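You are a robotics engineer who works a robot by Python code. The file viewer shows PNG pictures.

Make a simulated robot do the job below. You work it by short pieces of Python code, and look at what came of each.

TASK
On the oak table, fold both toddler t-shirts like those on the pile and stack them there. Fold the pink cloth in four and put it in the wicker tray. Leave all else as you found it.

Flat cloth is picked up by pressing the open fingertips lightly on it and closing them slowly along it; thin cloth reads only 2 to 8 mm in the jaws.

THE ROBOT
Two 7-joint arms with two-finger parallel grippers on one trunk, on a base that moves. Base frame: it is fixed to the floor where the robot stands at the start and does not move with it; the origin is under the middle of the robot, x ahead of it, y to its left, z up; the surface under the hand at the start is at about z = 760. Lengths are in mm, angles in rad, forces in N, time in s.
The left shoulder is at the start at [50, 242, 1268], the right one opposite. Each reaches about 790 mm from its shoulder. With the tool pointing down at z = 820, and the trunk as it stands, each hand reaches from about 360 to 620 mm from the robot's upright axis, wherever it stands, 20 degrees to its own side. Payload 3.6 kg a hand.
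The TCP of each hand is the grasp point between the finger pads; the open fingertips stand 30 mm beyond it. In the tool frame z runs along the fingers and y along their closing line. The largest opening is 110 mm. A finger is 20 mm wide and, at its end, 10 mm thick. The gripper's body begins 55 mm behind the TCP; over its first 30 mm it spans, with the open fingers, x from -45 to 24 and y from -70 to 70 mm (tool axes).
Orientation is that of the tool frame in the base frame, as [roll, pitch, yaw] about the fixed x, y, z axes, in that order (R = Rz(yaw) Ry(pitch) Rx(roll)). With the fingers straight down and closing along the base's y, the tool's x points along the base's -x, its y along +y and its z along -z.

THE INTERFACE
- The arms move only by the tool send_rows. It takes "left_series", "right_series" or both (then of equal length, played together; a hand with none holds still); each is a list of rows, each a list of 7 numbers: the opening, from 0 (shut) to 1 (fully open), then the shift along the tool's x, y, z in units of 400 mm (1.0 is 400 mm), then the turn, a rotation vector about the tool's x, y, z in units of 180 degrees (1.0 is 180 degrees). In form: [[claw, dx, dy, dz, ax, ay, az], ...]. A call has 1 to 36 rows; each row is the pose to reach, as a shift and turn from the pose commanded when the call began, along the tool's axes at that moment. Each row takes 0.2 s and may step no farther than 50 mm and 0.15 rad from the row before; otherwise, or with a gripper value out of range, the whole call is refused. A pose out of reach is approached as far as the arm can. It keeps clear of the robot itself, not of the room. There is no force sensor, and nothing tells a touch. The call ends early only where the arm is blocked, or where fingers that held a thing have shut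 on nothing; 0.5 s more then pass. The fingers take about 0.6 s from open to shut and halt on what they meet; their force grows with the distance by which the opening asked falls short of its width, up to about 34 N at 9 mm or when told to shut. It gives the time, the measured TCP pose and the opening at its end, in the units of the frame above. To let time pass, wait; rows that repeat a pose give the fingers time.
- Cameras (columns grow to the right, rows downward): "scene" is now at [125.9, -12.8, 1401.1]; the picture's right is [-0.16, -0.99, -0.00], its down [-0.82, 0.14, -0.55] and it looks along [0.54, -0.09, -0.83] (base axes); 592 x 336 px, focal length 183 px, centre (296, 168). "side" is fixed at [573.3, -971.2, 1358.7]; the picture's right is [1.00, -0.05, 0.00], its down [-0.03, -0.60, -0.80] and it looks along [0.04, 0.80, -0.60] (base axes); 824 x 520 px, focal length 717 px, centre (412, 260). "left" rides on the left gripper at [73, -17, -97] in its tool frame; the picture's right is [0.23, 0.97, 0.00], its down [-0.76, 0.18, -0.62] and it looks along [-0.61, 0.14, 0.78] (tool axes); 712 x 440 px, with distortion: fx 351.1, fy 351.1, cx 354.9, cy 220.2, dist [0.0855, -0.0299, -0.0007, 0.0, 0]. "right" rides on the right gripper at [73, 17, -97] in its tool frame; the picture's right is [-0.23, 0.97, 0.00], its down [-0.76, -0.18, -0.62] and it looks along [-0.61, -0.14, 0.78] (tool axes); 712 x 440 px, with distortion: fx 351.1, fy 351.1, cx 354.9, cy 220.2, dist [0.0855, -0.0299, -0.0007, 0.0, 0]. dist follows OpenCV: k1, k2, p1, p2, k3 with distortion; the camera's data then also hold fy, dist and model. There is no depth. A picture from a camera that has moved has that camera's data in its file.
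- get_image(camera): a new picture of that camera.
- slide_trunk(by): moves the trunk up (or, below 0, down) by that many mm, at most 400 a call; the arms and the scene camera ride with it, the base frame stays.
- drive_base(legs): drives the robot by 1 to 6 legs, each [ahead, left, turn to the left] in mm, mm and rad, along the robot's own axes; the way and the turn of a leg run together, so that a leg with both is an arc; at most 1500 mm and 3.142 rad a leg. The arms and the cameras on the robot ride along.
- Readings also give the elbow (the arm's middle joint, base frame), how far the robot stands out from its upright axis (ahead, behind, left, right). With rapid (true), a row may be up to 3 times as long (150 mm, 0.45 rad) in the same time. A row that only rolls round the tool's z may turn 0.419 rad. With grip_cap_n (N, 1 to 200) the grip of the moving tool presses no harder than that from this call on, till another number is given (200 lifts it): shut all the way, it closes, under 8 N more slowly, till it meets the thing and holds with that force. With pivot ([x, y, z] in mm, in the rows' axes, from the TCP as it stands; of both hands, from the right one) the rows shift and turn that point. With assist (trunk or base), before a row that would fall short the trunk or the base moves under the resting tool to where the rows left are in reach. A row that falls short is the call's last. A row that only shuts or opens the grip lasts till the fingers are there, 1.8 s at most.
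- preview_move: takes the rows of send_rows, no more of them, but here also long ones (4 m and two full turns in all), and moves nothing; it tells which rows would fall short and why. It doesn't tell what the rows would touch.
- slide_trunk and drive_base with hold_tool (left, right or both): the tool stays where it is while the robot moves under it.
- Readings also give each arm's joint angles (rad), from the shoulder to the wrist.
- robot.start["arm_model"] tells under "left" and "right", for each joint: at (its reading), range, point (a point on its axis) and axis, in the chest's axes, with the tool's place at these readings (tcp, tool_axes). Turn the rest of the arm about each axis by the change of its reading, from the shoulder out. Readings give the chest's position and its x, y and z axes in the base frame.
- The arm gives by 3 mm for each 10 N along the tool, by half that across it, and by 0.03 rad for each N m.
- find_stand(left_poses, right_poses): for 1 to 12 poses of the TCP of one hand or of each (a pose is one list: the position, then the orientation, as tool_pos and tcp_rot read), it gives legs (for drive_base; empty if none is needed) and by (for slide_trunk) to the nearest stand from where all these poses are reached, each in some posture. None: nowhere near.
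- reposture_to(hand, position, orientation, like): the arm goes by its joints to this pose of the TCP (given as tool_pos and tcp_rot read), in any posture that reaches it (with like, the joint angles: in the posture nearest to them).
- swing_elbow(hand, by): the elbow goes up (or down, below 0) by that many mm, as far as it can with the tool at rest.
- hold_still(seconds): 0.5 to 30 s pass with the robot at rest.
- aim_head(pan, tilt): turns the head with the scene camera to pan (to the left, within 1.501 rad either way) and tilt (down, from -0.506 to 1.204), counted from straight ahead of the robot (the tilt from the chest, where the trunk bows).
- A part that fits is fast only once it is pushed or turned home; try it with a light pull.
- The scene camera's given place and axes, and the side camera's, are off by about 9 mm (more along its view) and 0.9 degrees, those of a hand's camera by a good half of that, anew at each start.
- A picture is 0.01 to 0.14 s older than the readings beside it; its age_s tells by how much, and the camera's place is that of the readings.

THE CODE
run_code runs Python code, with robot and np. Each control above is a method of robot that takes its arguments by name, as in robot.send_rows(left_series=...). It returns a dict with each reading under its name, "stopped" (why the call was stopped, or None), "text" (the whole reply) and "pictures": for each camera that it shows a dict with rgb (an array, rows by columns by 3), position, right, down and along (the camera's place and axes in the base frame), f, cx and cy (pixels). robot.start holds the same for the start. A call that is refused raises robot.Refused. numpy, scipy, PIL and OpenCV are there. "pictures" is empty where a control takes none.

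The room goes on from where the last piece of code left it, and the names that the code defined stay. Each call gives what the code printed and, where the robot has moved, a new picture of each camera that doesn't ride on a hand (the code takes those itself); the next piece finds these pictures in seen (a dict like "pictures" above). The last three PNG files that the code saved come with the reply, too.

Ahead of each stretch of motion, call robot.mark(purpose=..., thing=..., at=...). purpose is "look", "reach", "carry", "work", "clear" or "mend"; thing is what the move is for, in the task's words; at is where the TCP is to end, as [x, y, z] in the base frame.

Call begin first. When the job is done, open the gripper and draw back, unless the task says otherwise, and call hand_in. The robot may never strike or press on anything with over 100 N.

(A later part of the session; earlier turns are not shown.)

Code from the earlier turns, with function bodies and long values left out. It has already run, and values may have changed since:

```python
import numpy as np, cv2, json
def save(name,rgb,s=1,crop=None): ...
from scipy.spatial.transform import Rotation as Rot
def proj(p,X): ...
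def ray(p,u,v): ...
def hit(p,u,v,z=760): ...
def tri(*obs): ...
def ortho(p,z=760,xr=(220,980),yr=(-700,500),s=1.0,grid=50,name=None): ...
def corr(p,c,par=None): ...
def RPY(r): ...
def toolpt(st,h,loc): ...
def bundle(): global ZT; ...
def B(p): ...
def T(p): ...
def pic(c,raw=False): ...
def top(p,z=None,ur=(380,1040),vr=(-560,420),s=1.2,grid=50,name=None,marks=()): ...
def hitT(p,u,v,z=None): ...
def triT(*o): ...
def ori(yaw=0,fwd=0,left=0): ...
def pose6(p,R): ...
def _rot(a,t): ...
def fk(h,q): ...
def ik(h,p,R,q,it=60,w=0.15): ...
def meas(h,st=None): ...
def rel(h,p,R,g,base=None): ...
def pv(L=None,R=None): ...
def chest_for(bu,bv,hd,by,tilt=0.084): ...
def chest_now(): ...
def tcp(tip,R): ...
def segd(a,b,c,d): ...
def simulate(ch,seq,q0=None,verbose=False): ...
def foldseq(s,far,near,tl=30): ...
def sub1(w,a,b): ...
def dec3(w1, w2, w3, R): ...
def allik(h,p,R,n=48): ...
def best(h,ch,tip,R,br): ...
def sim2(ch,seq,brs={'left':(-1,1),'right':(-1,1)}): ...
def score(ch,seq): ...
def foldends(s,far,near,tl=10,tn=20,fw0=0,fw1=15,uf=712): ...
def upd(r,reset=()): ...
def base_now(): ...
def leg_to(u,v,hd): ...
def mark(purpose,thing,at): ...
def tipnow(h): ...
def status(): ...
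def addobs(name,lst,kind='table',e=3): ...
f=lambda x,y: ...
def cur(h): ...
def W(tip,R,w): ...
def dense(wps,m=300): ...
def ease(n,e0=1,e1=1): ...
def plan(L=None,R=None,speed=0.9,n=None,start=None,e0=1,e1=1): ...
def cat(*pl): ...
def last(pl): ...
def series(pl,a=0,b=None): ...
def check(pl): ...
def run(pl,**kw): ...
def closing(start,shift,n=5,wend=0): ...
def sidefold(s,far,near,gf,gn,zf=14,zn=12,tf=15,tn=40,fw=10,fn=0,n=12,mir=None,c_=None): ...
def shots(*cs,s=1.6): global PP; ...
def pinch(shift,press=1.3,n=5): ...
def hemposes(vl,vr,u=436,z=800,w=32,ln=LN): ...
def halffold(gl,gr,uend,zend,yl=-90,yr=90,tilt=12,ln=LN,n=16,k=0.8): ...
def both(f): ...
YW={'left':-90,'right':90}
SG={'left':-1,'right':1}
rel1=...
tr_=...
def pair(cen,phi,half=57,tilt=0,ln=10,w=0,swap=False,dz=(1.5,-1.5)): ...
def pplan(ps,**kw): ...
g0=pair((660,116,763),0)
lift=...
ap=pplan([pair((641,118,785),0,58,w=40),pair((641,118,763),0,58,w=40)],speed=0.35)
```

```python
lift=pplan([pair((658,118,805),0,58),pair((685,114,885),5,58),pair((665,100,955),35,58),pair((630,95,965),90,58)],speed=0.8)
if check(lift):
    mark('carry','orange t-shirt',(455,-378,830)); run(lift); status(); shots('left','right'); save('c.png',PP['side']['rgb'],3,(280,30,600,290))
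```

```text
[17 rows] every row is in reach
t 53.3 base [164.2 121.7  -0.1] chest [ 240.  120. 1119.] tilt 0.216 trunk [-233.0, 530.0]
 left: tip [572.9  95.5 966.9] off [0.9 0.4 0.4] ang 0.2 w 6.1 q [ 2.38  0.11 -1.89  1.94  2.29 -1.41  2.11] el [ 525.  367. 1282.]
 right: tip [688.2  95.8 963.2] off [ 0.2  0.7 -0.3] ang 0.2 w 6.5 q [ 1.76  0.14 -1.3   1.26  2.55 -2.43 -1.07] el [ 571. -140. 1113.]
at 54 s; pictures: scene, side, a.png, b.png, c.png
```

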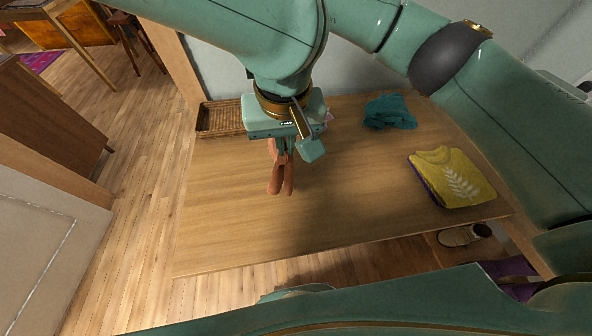

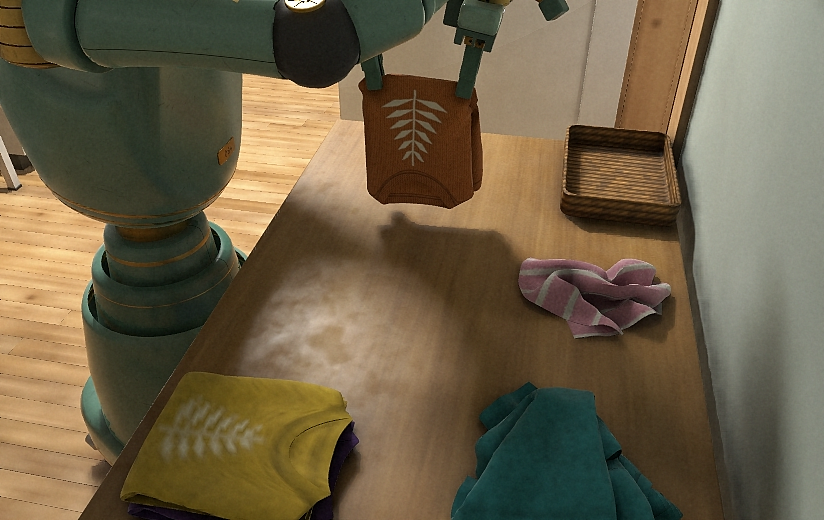

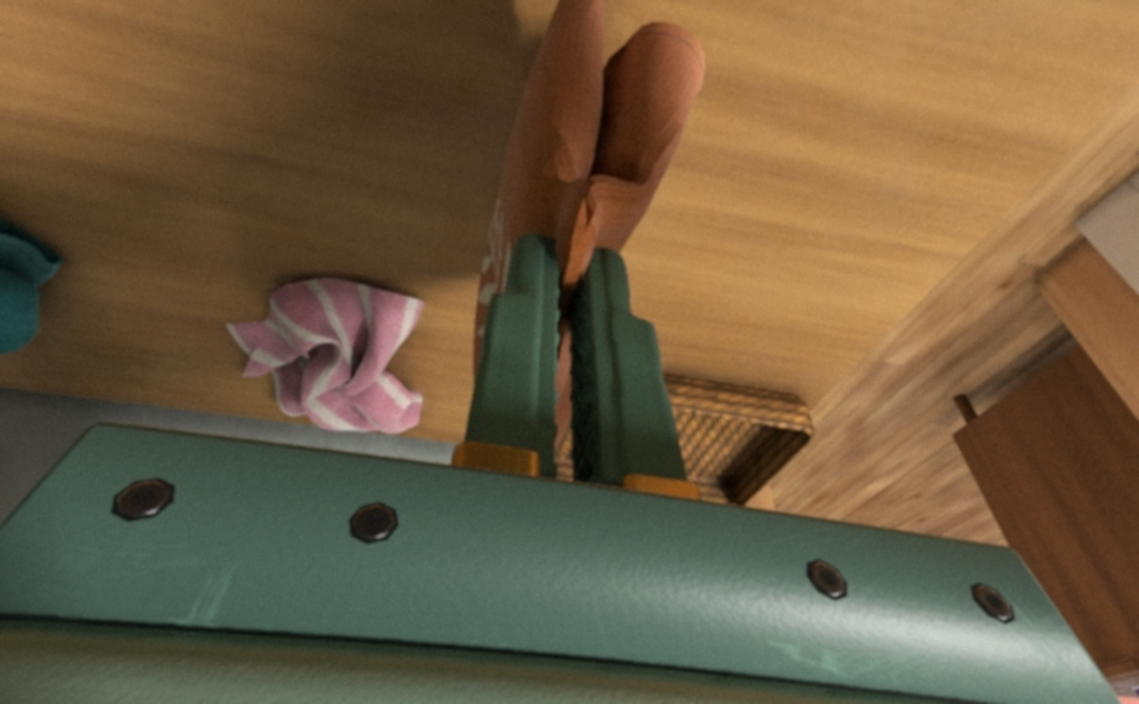

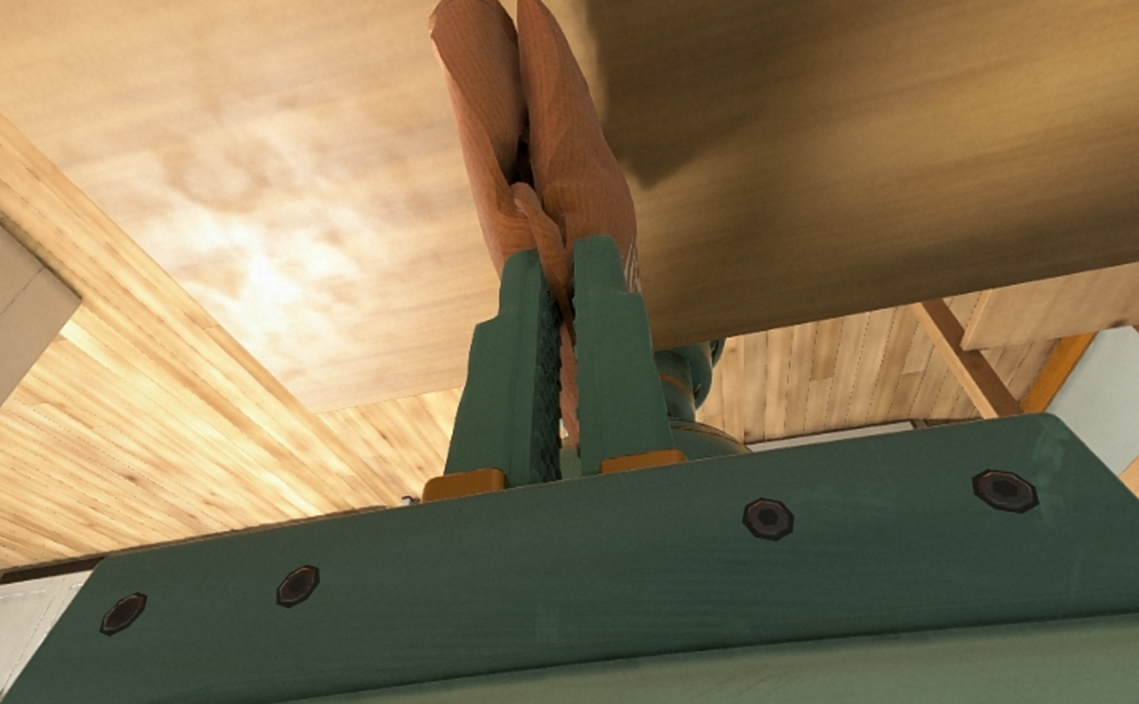

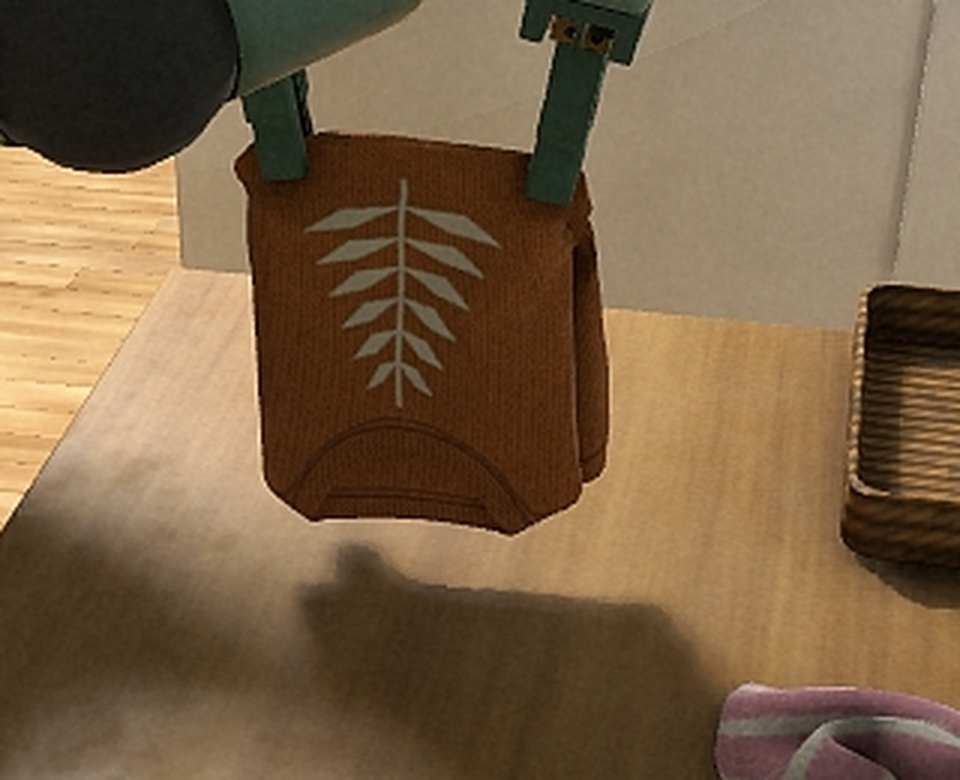

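```python
for tl_,ve in((15,0),(10,0),(10,10),(0,10)):
    lay=pplan([pair((610,150+ve,965),90,58),pair((595,185+ve,945),90,58),pair((590,160+ve,905),90,58),pair((590,90+ve,840),90,58,tilt=tl_*.5),pair((590,25+ve,790),90,58,tilt=tl_*.9),pair((590,ve,774),90,58,tilt=tl_)],speed=0.75)
    print(tl_,ve,end=' ')
    if check(lay): break
```

```text
15 0 [12 rows] every row is in reach
at 54 s; pictures: scene, side
```

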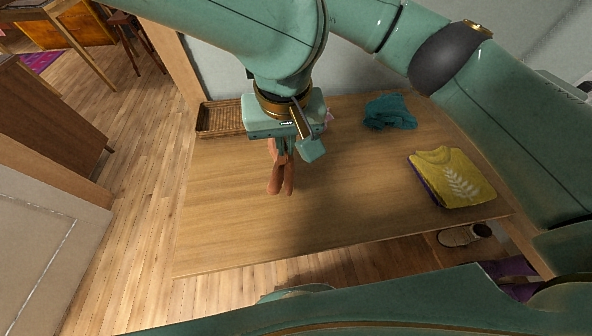

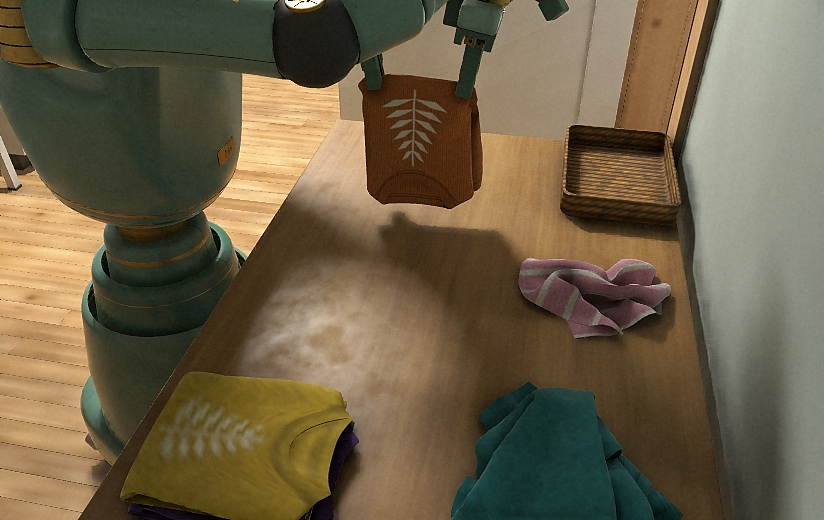

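```python
ve=8;tl_=15
lay=pplan([pair((610,150+ve,965),90,58),pair((595,185+ve,948),90,58),pair((590,160+ve,908),90,58),pair((590,90+ve,845),90,58,tilt=tl_*.5),pair((590,25+ve,795),90,58,tilt=tl_*.9),pair((590,ve,775),90,58,tilt=tl_)],speed=0.6)
if check(lay):
    run(lay); status(); shots('left','right'); save('c.png',PP['side']['rgb'],4,(300,110,570,300))
```

```text
[14 rows] every row is in reach
t 57.6 base [164.2 121.7  -0.1] chest [ 239.  120. 1120.] tilt 0.214 trunk [-233.0, 530.0]
 left: tip [531.5   8.8 777.4] off [-0.4  0.8  0.9] ang 0.2 w 6.1 q [ 1.79 -0.41 -2.    1.44  2.07 -1.73  2.39] el [ 536.  213. 1106.]
 right: tip [647.8   7.8 772.8] off [-0.3 -0.2 -0.7] ang 0.2 w 6.5 q [ 1.08  0.51 -0.99  1.63  1.96 -2.04 -1.53] el [ 484. -253.  945.]
at 58 s; pictures: scene, side, a.png, b.png, c.png
```

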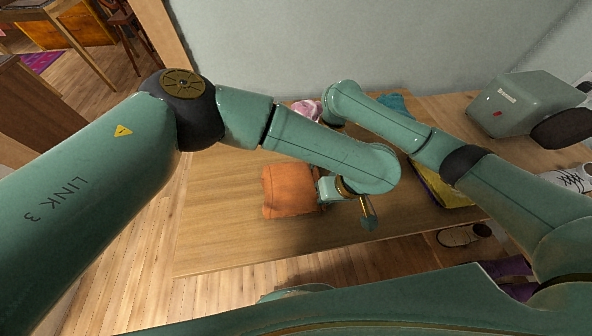

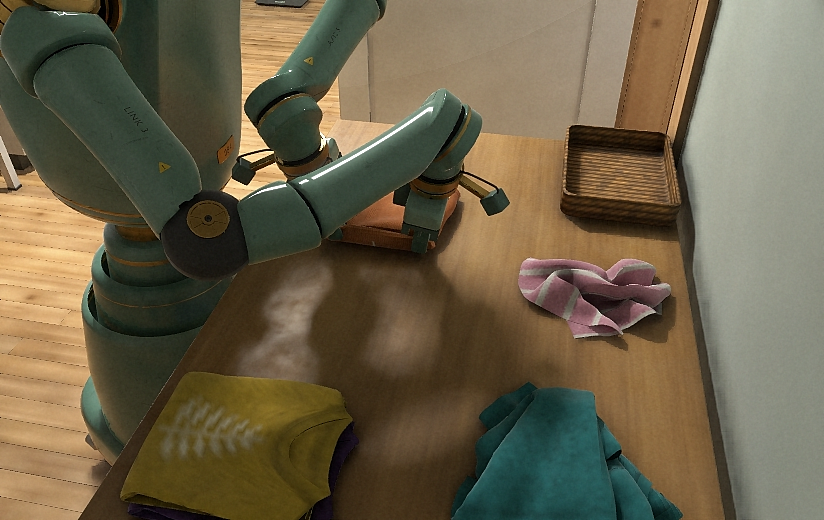

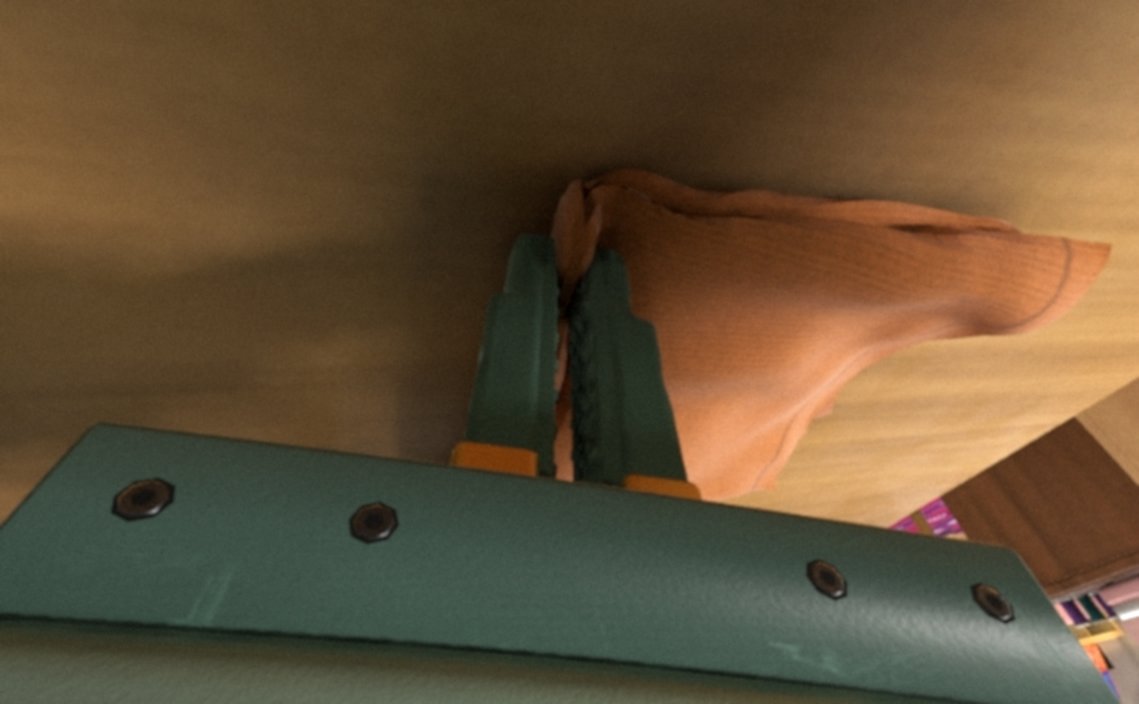

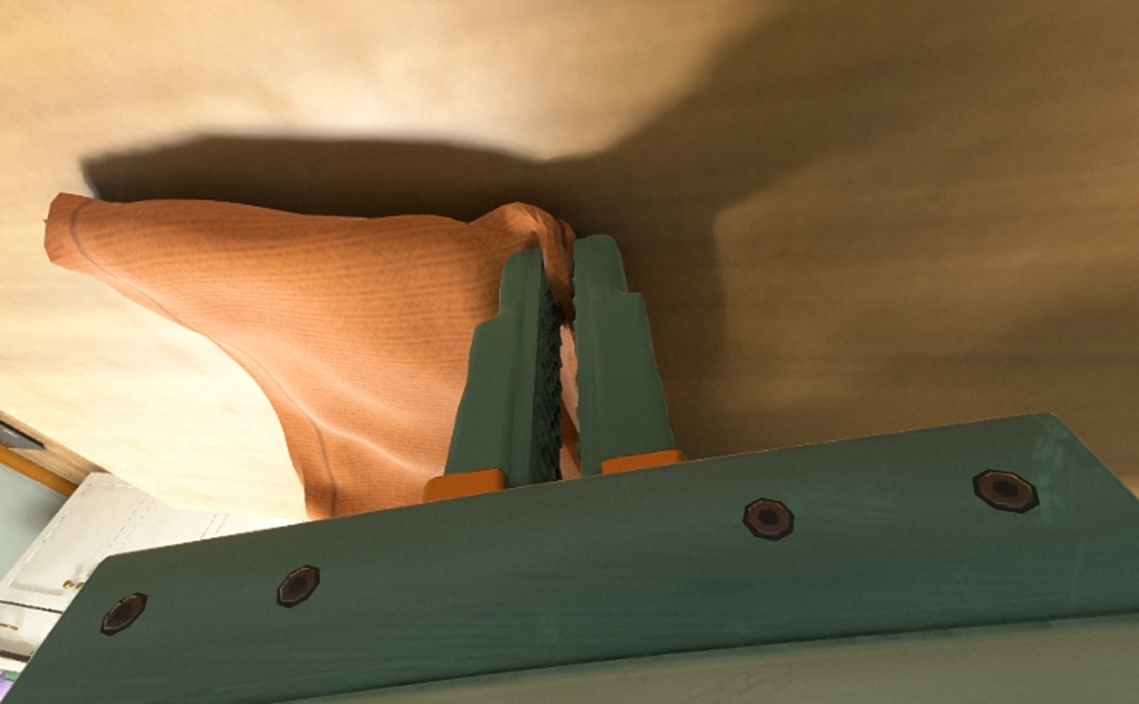

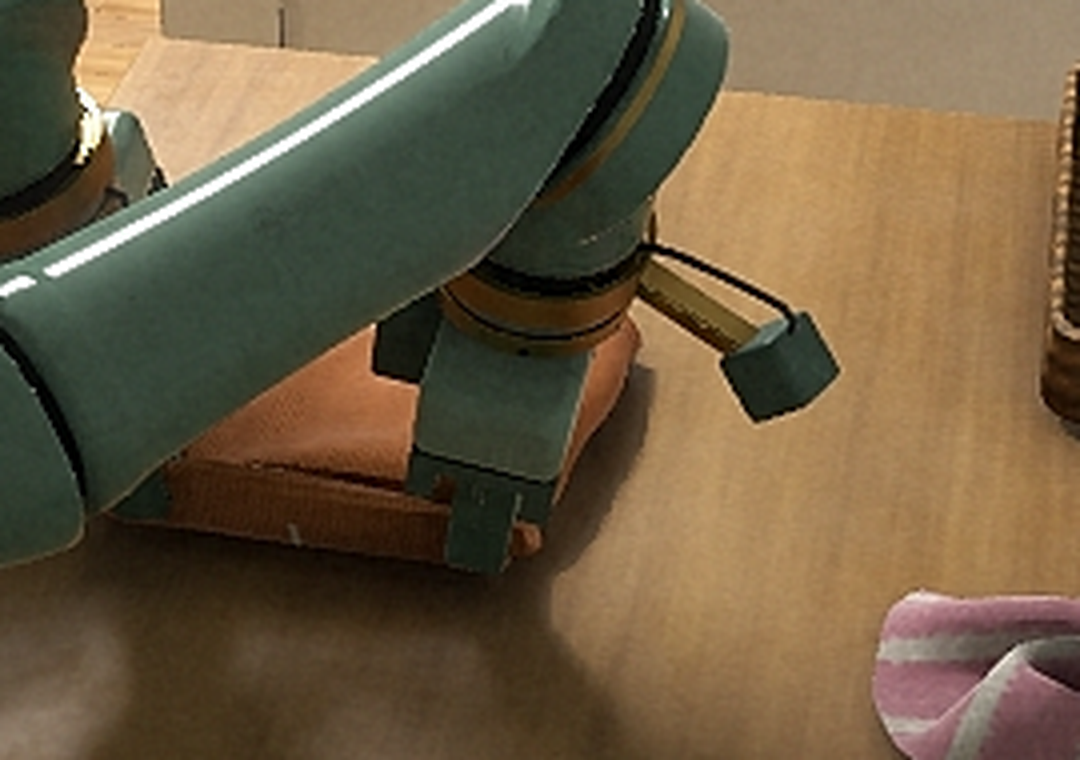

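```python
rel1=cat(*[{h:[w] for h,w in p.items()} for p in [pair((590,8,775),90,58,tilt=14,w=18),pair((590,8,777),90,58,tilt=11,w=32),pair((590,7,790),90,58,tilt=7,w=38)]])
sw=pplan([pair((590,15,820),82,60,w=40),pair((590,60,830),40,64,w=40),pair((590,75,830),0,64,w=40),pair((590,60,830),-40,64,w=40),pair((590,22,818),-80,60,w=40),pair((590,12,802),-90,58,w=40)],start=last(rel1),speed=0.97,e0=0)
g1=pair((590,12,765),-90,58)
lift=pplan([pair((590,25,805),-90,58),pair((592,60,885),-85,58),pair((590,75,965),-55,58),pair((600,20,1000),0,58)],start=g1,speed=0.8)
ok=check(cat(rel1,sw)); ok2=check(cat(rel1,sw,{h:[g1[h]] for h in g1},lift))
if ok and ok2:
    mark('clear','orange t-shirt',tcp(*rel1['left'][-1][:2])); run(rel1)
    mark('reach','orange t-shirt, folded edge',(648,12,792)); run(sw)
    status();shots('left','right'); save('c.png',PP['side']['rgb'],4,(300,110,570,300))
```

```text
[26 rows] left hand would fall short: row 26 (row 26: joint 2 at its end (1 is at the shoulder); short by 4.0 mm and 2.217 rad; the last pose is in reach with the trunk moved by -100.0 mm; with assist the robot looks for a place from which the rows are in reach)
[44 rows] left hand would fall short: row 21, 22, 23, 24, 25 (row 21: joint 2, 7 at its end (1 is at the shoulder); short by 9.0 mm and 2.042 rad; another posture of the arm reaches the last pose; with assist the robot looks for a place from which the rows are in reach)
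at 58 s; pictures: scene, side
```

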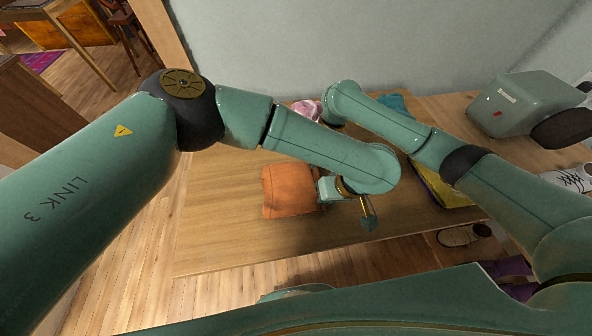

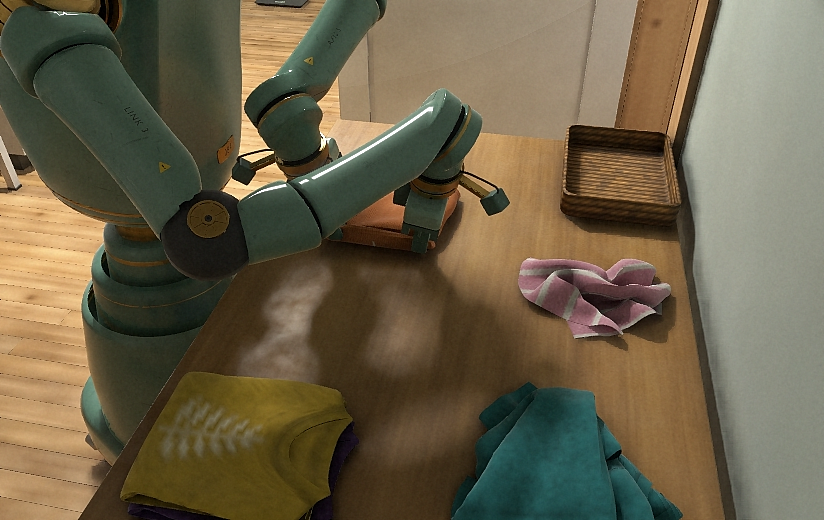

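```python
def series(pl,a=0,b=None):
    out={}
    for h,v in pl.items():
        rows=[];prev=np.zeros(3)
        for t,R,w in v[a:b]:
            r=rel(h,tcp(t,R),R,w/110); x=np.array(r[4:]); n=np.linalg.norm(x)
            if n>1e-6:
                alt=x*(1-2/n)
                if np.linalg.norm(alt-prev)<np.linalg.norm(x-prev): x=alt
            prev=x; rows.append(r[:4]+[float(y) for y in x])
        out[h+'_series']=rows
    return out
def drive(u,v,hd,hold=None,**kw):
    if hold: kw['hold_tool']=hold
    r=robot.drive_base(legs=[leg_to(u,v,hd)],**kw); upd(r,('left','right')); return not r['stopped']
sw=pplan([pair((590,15,818),82,60,w=40),pair((590,55,828),40,64,w=40),pair((590,80,828),0,64,w=40),pair((590,95,828),-45,62,w=40),pair((590,100,822),-90,58,w=40)],start=last(rel1),speed=0.97,e0=0)
ok=check(cat(rel1,sw))
if ok:
    mark('clear','orange t-shirt',tcp(*rel1['left'][-1][:2])); run(rel1)
    mark('reach','orange t-shirt, folded edge',(648,12,792))
    if run(sw): drive(164,32,0)
    status();shots('left','right'); save('c.png',PP['side']['rgb'],4,(300,110,570,300))
```

```text
[26 rows] every row is in reach
t 65.6 base [160.6  31.9  -0.2] chest [ 239.   30. 1120.] tilt 0.215 trunk [-233.0, 530.0]
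 left: tip [648.   10.9 823. ] off [0. 0. 0.] ang 0.0 w 38.4 q [ 1.54  0.1  -1.47  1.35  2.15 -2.02 -1.23] el [ 564.  274. 1043.]
 right: tip [532.1  10.9 819.6] off [0. 0. 0.] ang 0.0 w 40.7 q [ 1.61  0.27 -1.7   2.16  1.79 -1.92  2.52] el [ 560. -269. 1059.]
at 66 s; pictures: scene, side, a.png, b.png, c.png
```

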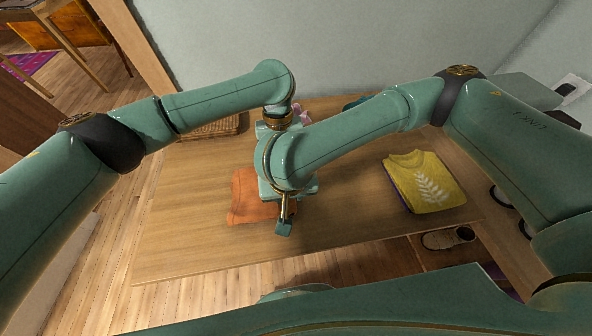

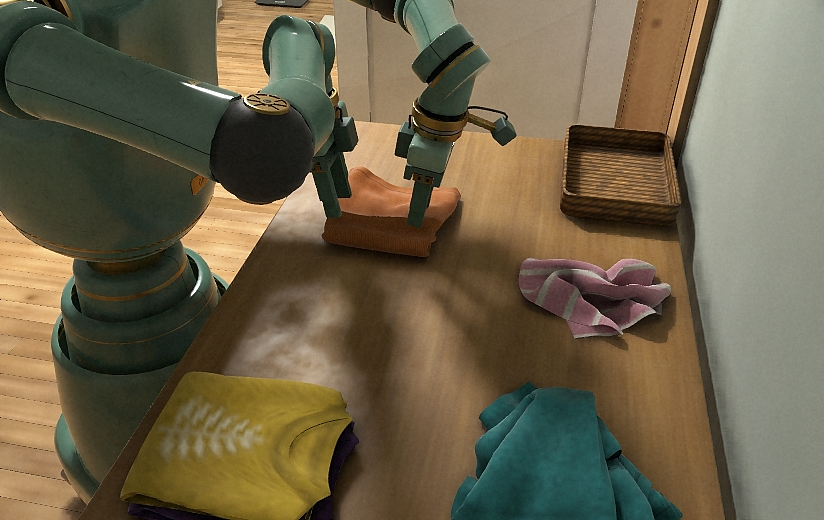

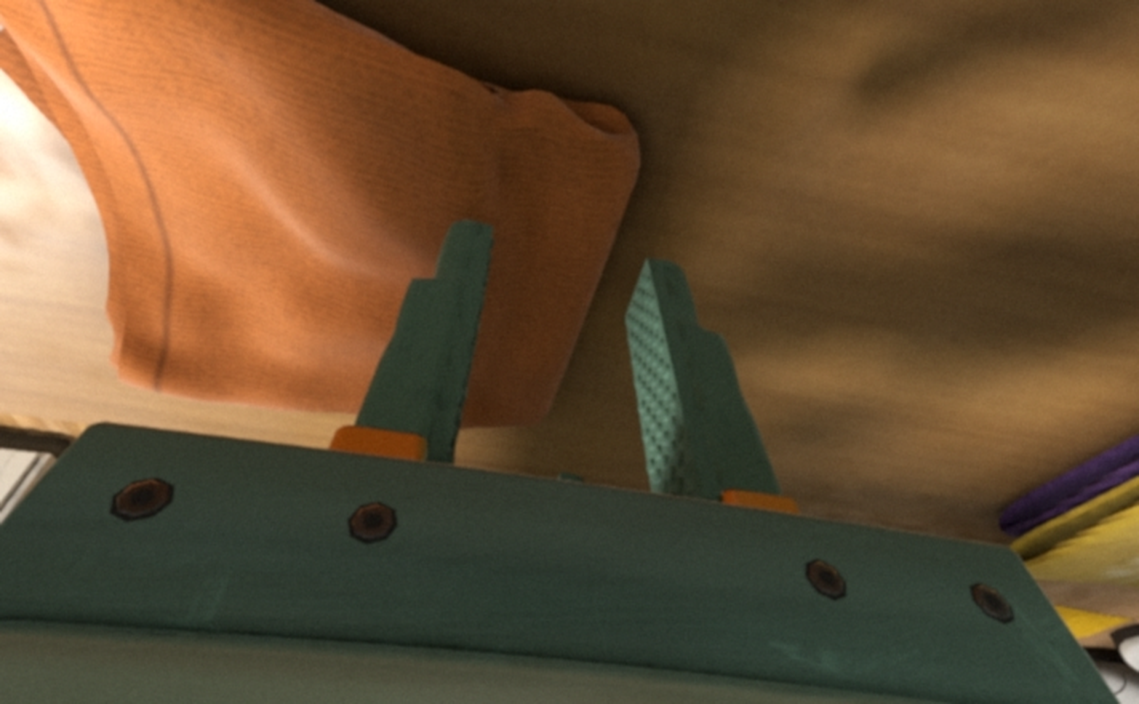

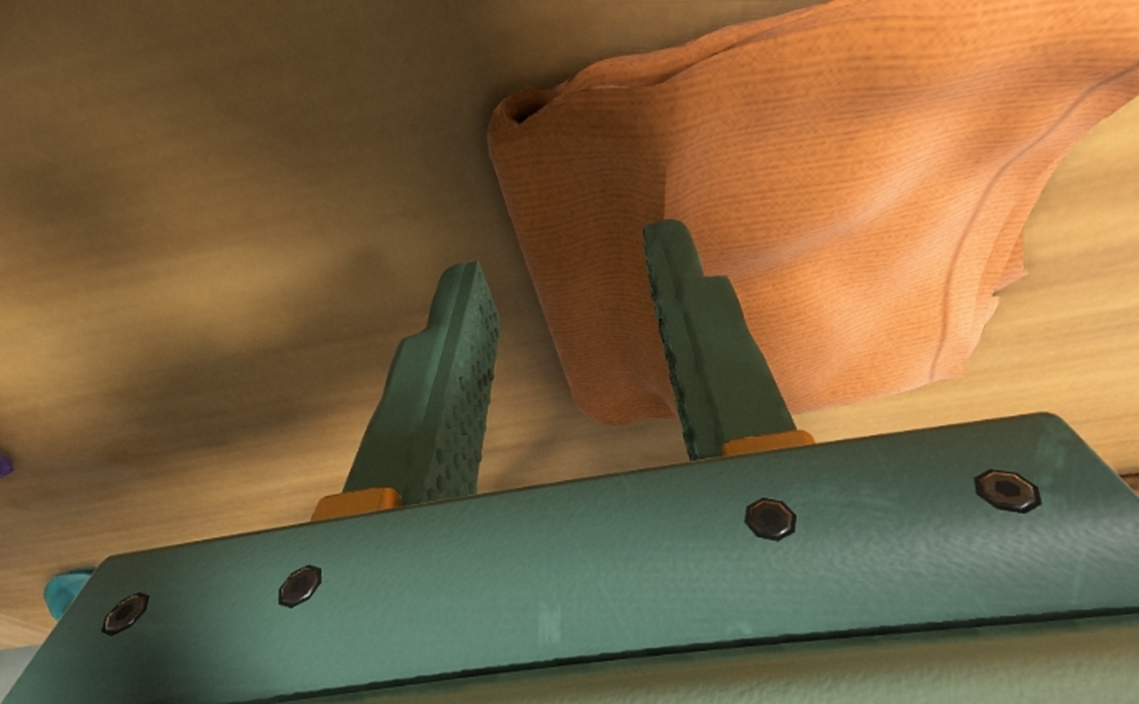

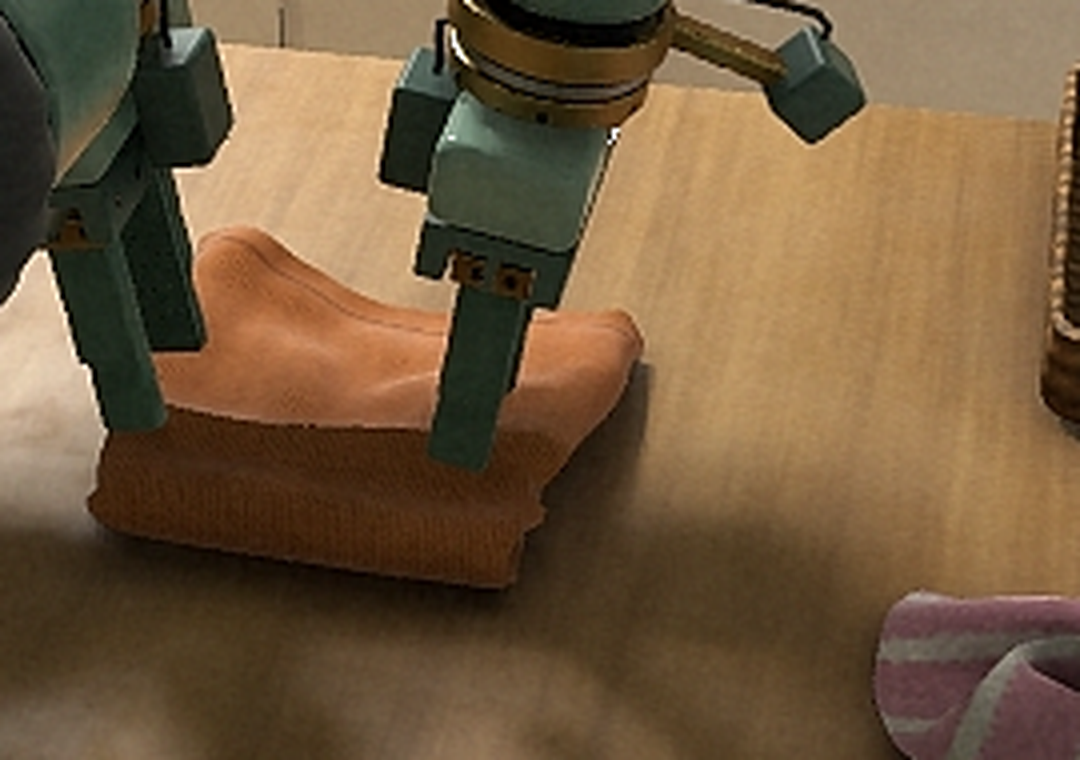

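```python
for px in [(639,160),(600,280),(548,415)]: print('L',hitT(PP['left'],px[0]/1.6,px[1]/1.6,772).round(1))
for px in [(488,140),(530,280),(575,400)]: print('R',hitT(PP['right'],px[0]/1.6,px[1]/1.6,768).round(1))
print(hitT(PP['left'],610/1.6,103/1.6,772),hitT(PP['right'],520/1.6,90/1.6,768))
print(hitT(PP['side'],300+88/4,110+505/4,768),hitT(PP['side'],300+518/4,110+570/4,768))
top(PP['scene'],z=790,ur=(400,700),vr=(-520,-240),s=3,name='a.png');
```

```text
L [656.1  -8.6 772. ]
L [605.5  -9.8 772. ]
L [512.5  -8.1 772. ]
R [519.5 -10.1 768. ]
R [577.1 -13.1 768. ]
R [658.1 -12.9 768. ]
[670.92372063   5.17991158 772.        ] [507.50370341   3.71518297 768.        ]
[507.01716775   4.00930487 768.        ] [665.09654563  -3.39081637 768.        ]
at 66 s; pictures: a.png
```

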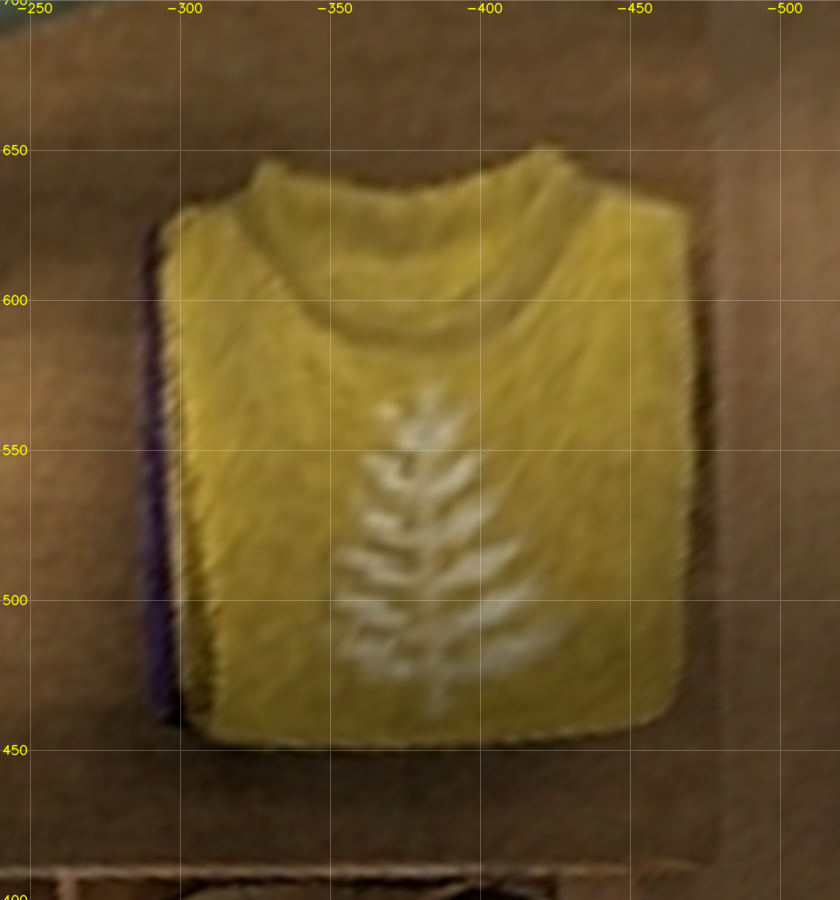

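```python
ap=pplan([pair((589,3,790),-90,58,w=40),pair((589,3,764),-90,58,w=40)],speed=0.4)
run(ap);status()
ok=pinch({'left':(0,10,0),'right':(0,10,0)},press=2.0)
if ok:
    lift=pplan([pair((589,22,808),-90,58),pair((590,50,890),-85,58),pair((600,40,970),-55,58),pair((640,-40,1005),0,58)],speed=0.85)
    if check(lift):
        mark('carry','orange t-shirt',(475,-383,842)); run(lift); status()
shots('left','right','scene')
```

```text
t 66.8 base [160.6  31.9  -0.2] chest [ 238.   31. 1120.] tilt 0.213 trunk [-233.0, 530.0]
 left: tip [647.2   3.1 768.9] off [ 0.1 -0.1  3.5] ang 0.4 w 38.6 q [ 1.43  0.05 -1.48  1.25  2.   -1.94 -1.32] el [ 553.  259. 1009.]
 right: tip [530.9   3.8 766.7] off [-0.2  0.7  4.2] ang 0.4 w 40.5 q [ 1.48  0.31 -1.76  2.12  1.59 -1.86  2.45] el [ 547. -279. 1018.]
{'left': 6.5, 'right': 6.7}
[17 rows] every row is in reach
t 72.5 base [160.6  31.9  -0.2] chest [ 240.   31. 1119.] tilt 0.215 trunk [-233.0, 530.0]
 left: tip [ 639.8   17.6 1006.8] off [-0.2 -0.3  0.3] ang 0.2 w 6.1 q [ 2.14  0.29 -1.67  1.65  2.44 -1.65  0.27] el [ 549.  332. 1220.]
 right: tip [ 640.   -96.9 1003.2] off [-0.   1.  -0.3] ang 0.3 w 6.1 q [ 1.63  0.6  -1.02  1.87  2.55 -2.41  0.6 ] el [ 527. -367. 1087.]
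at 73 s; pictures: scene, side, a.png, b.png, c.png
```

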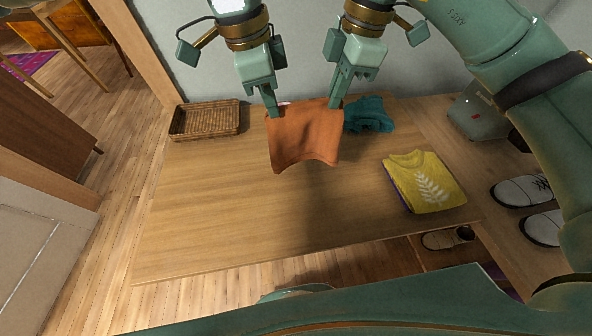

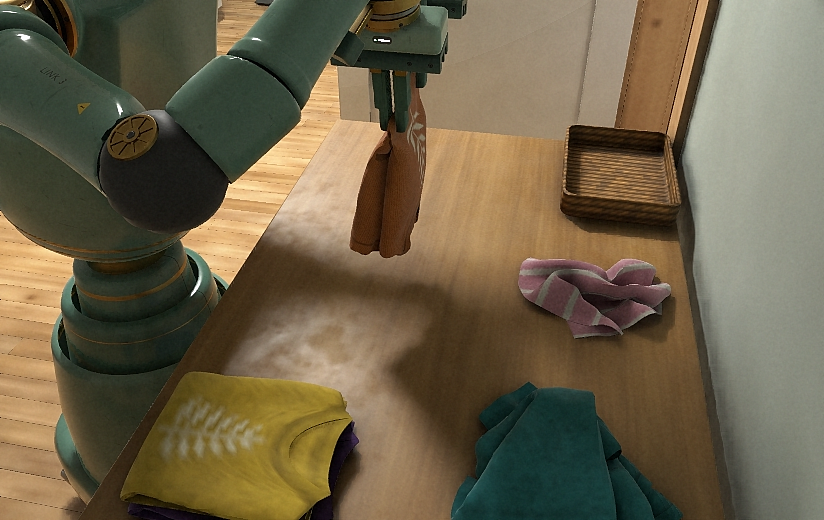

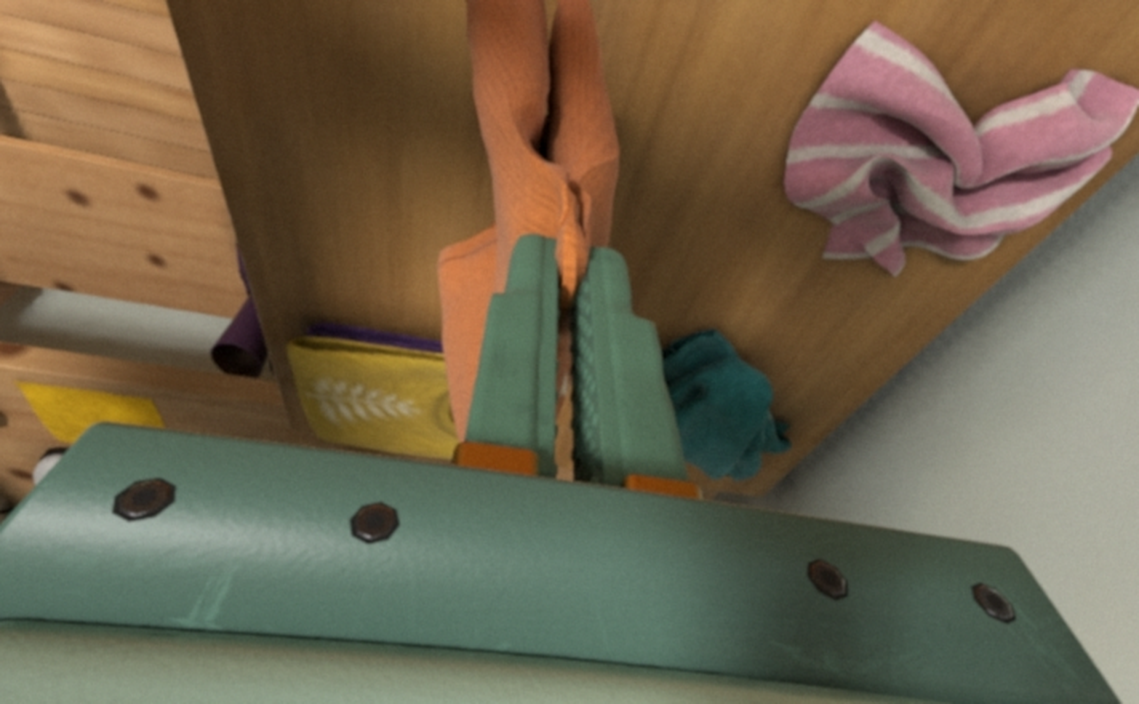

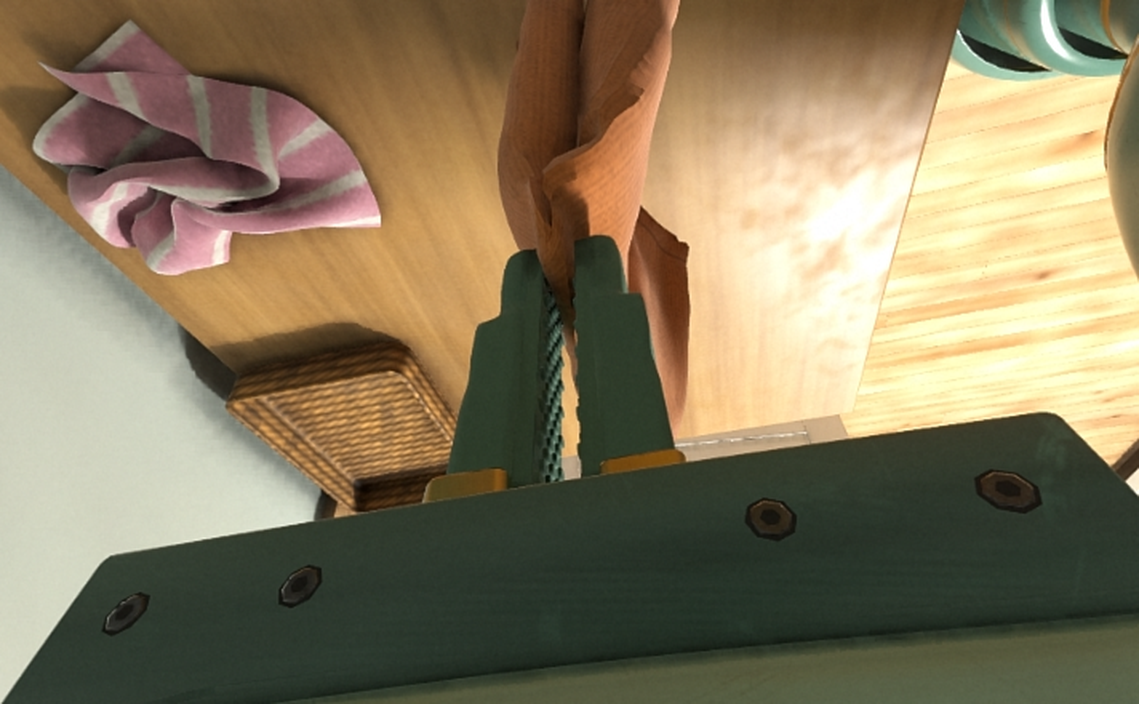

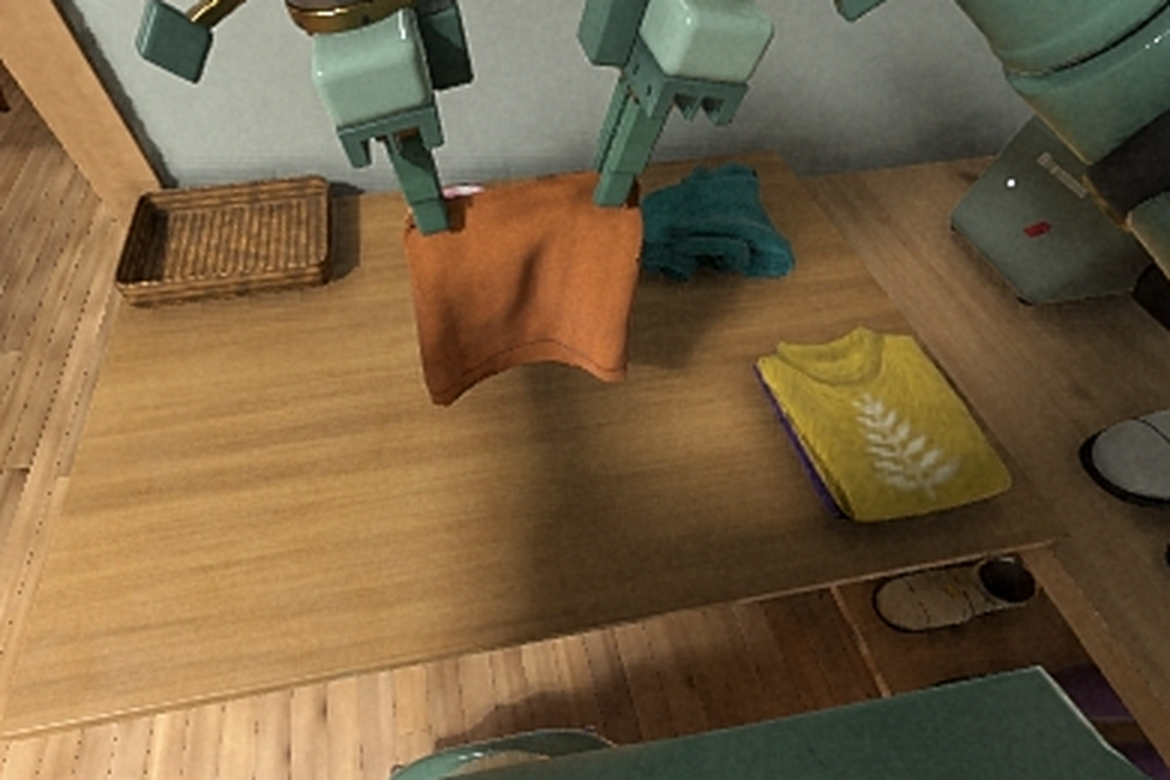

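```python
PINK0=dict(PP)
drive(85,-250,0); status(); shots('left','right','scene')
```

```text
t 76.6 base [  87.2 -252.7    0.2] chest [ 165. -251. 1120.] tilt 0.215 trunk [-233.0, 530.0]
 left: tip [ 565.4 -261.5 1006.6] off [0. 0. 0.] ang 0.0 w 6.1 q [ 2.14  0.29 -1.67  1.65  2.44 -1.65  0.27] el [ 472.   52. 1219.]
 right: tip [ 566.6 -376.5 1003.9] off [0. 0. 0.] ang 0.0 w 6.1 q [ 1.63  0.6  -1.02  1.87  2.55 -2.4   0.6 ] el [ 456. -647. 1088.]
at 77 s; pictures: scene, side, a.png, b.png, c.png
```

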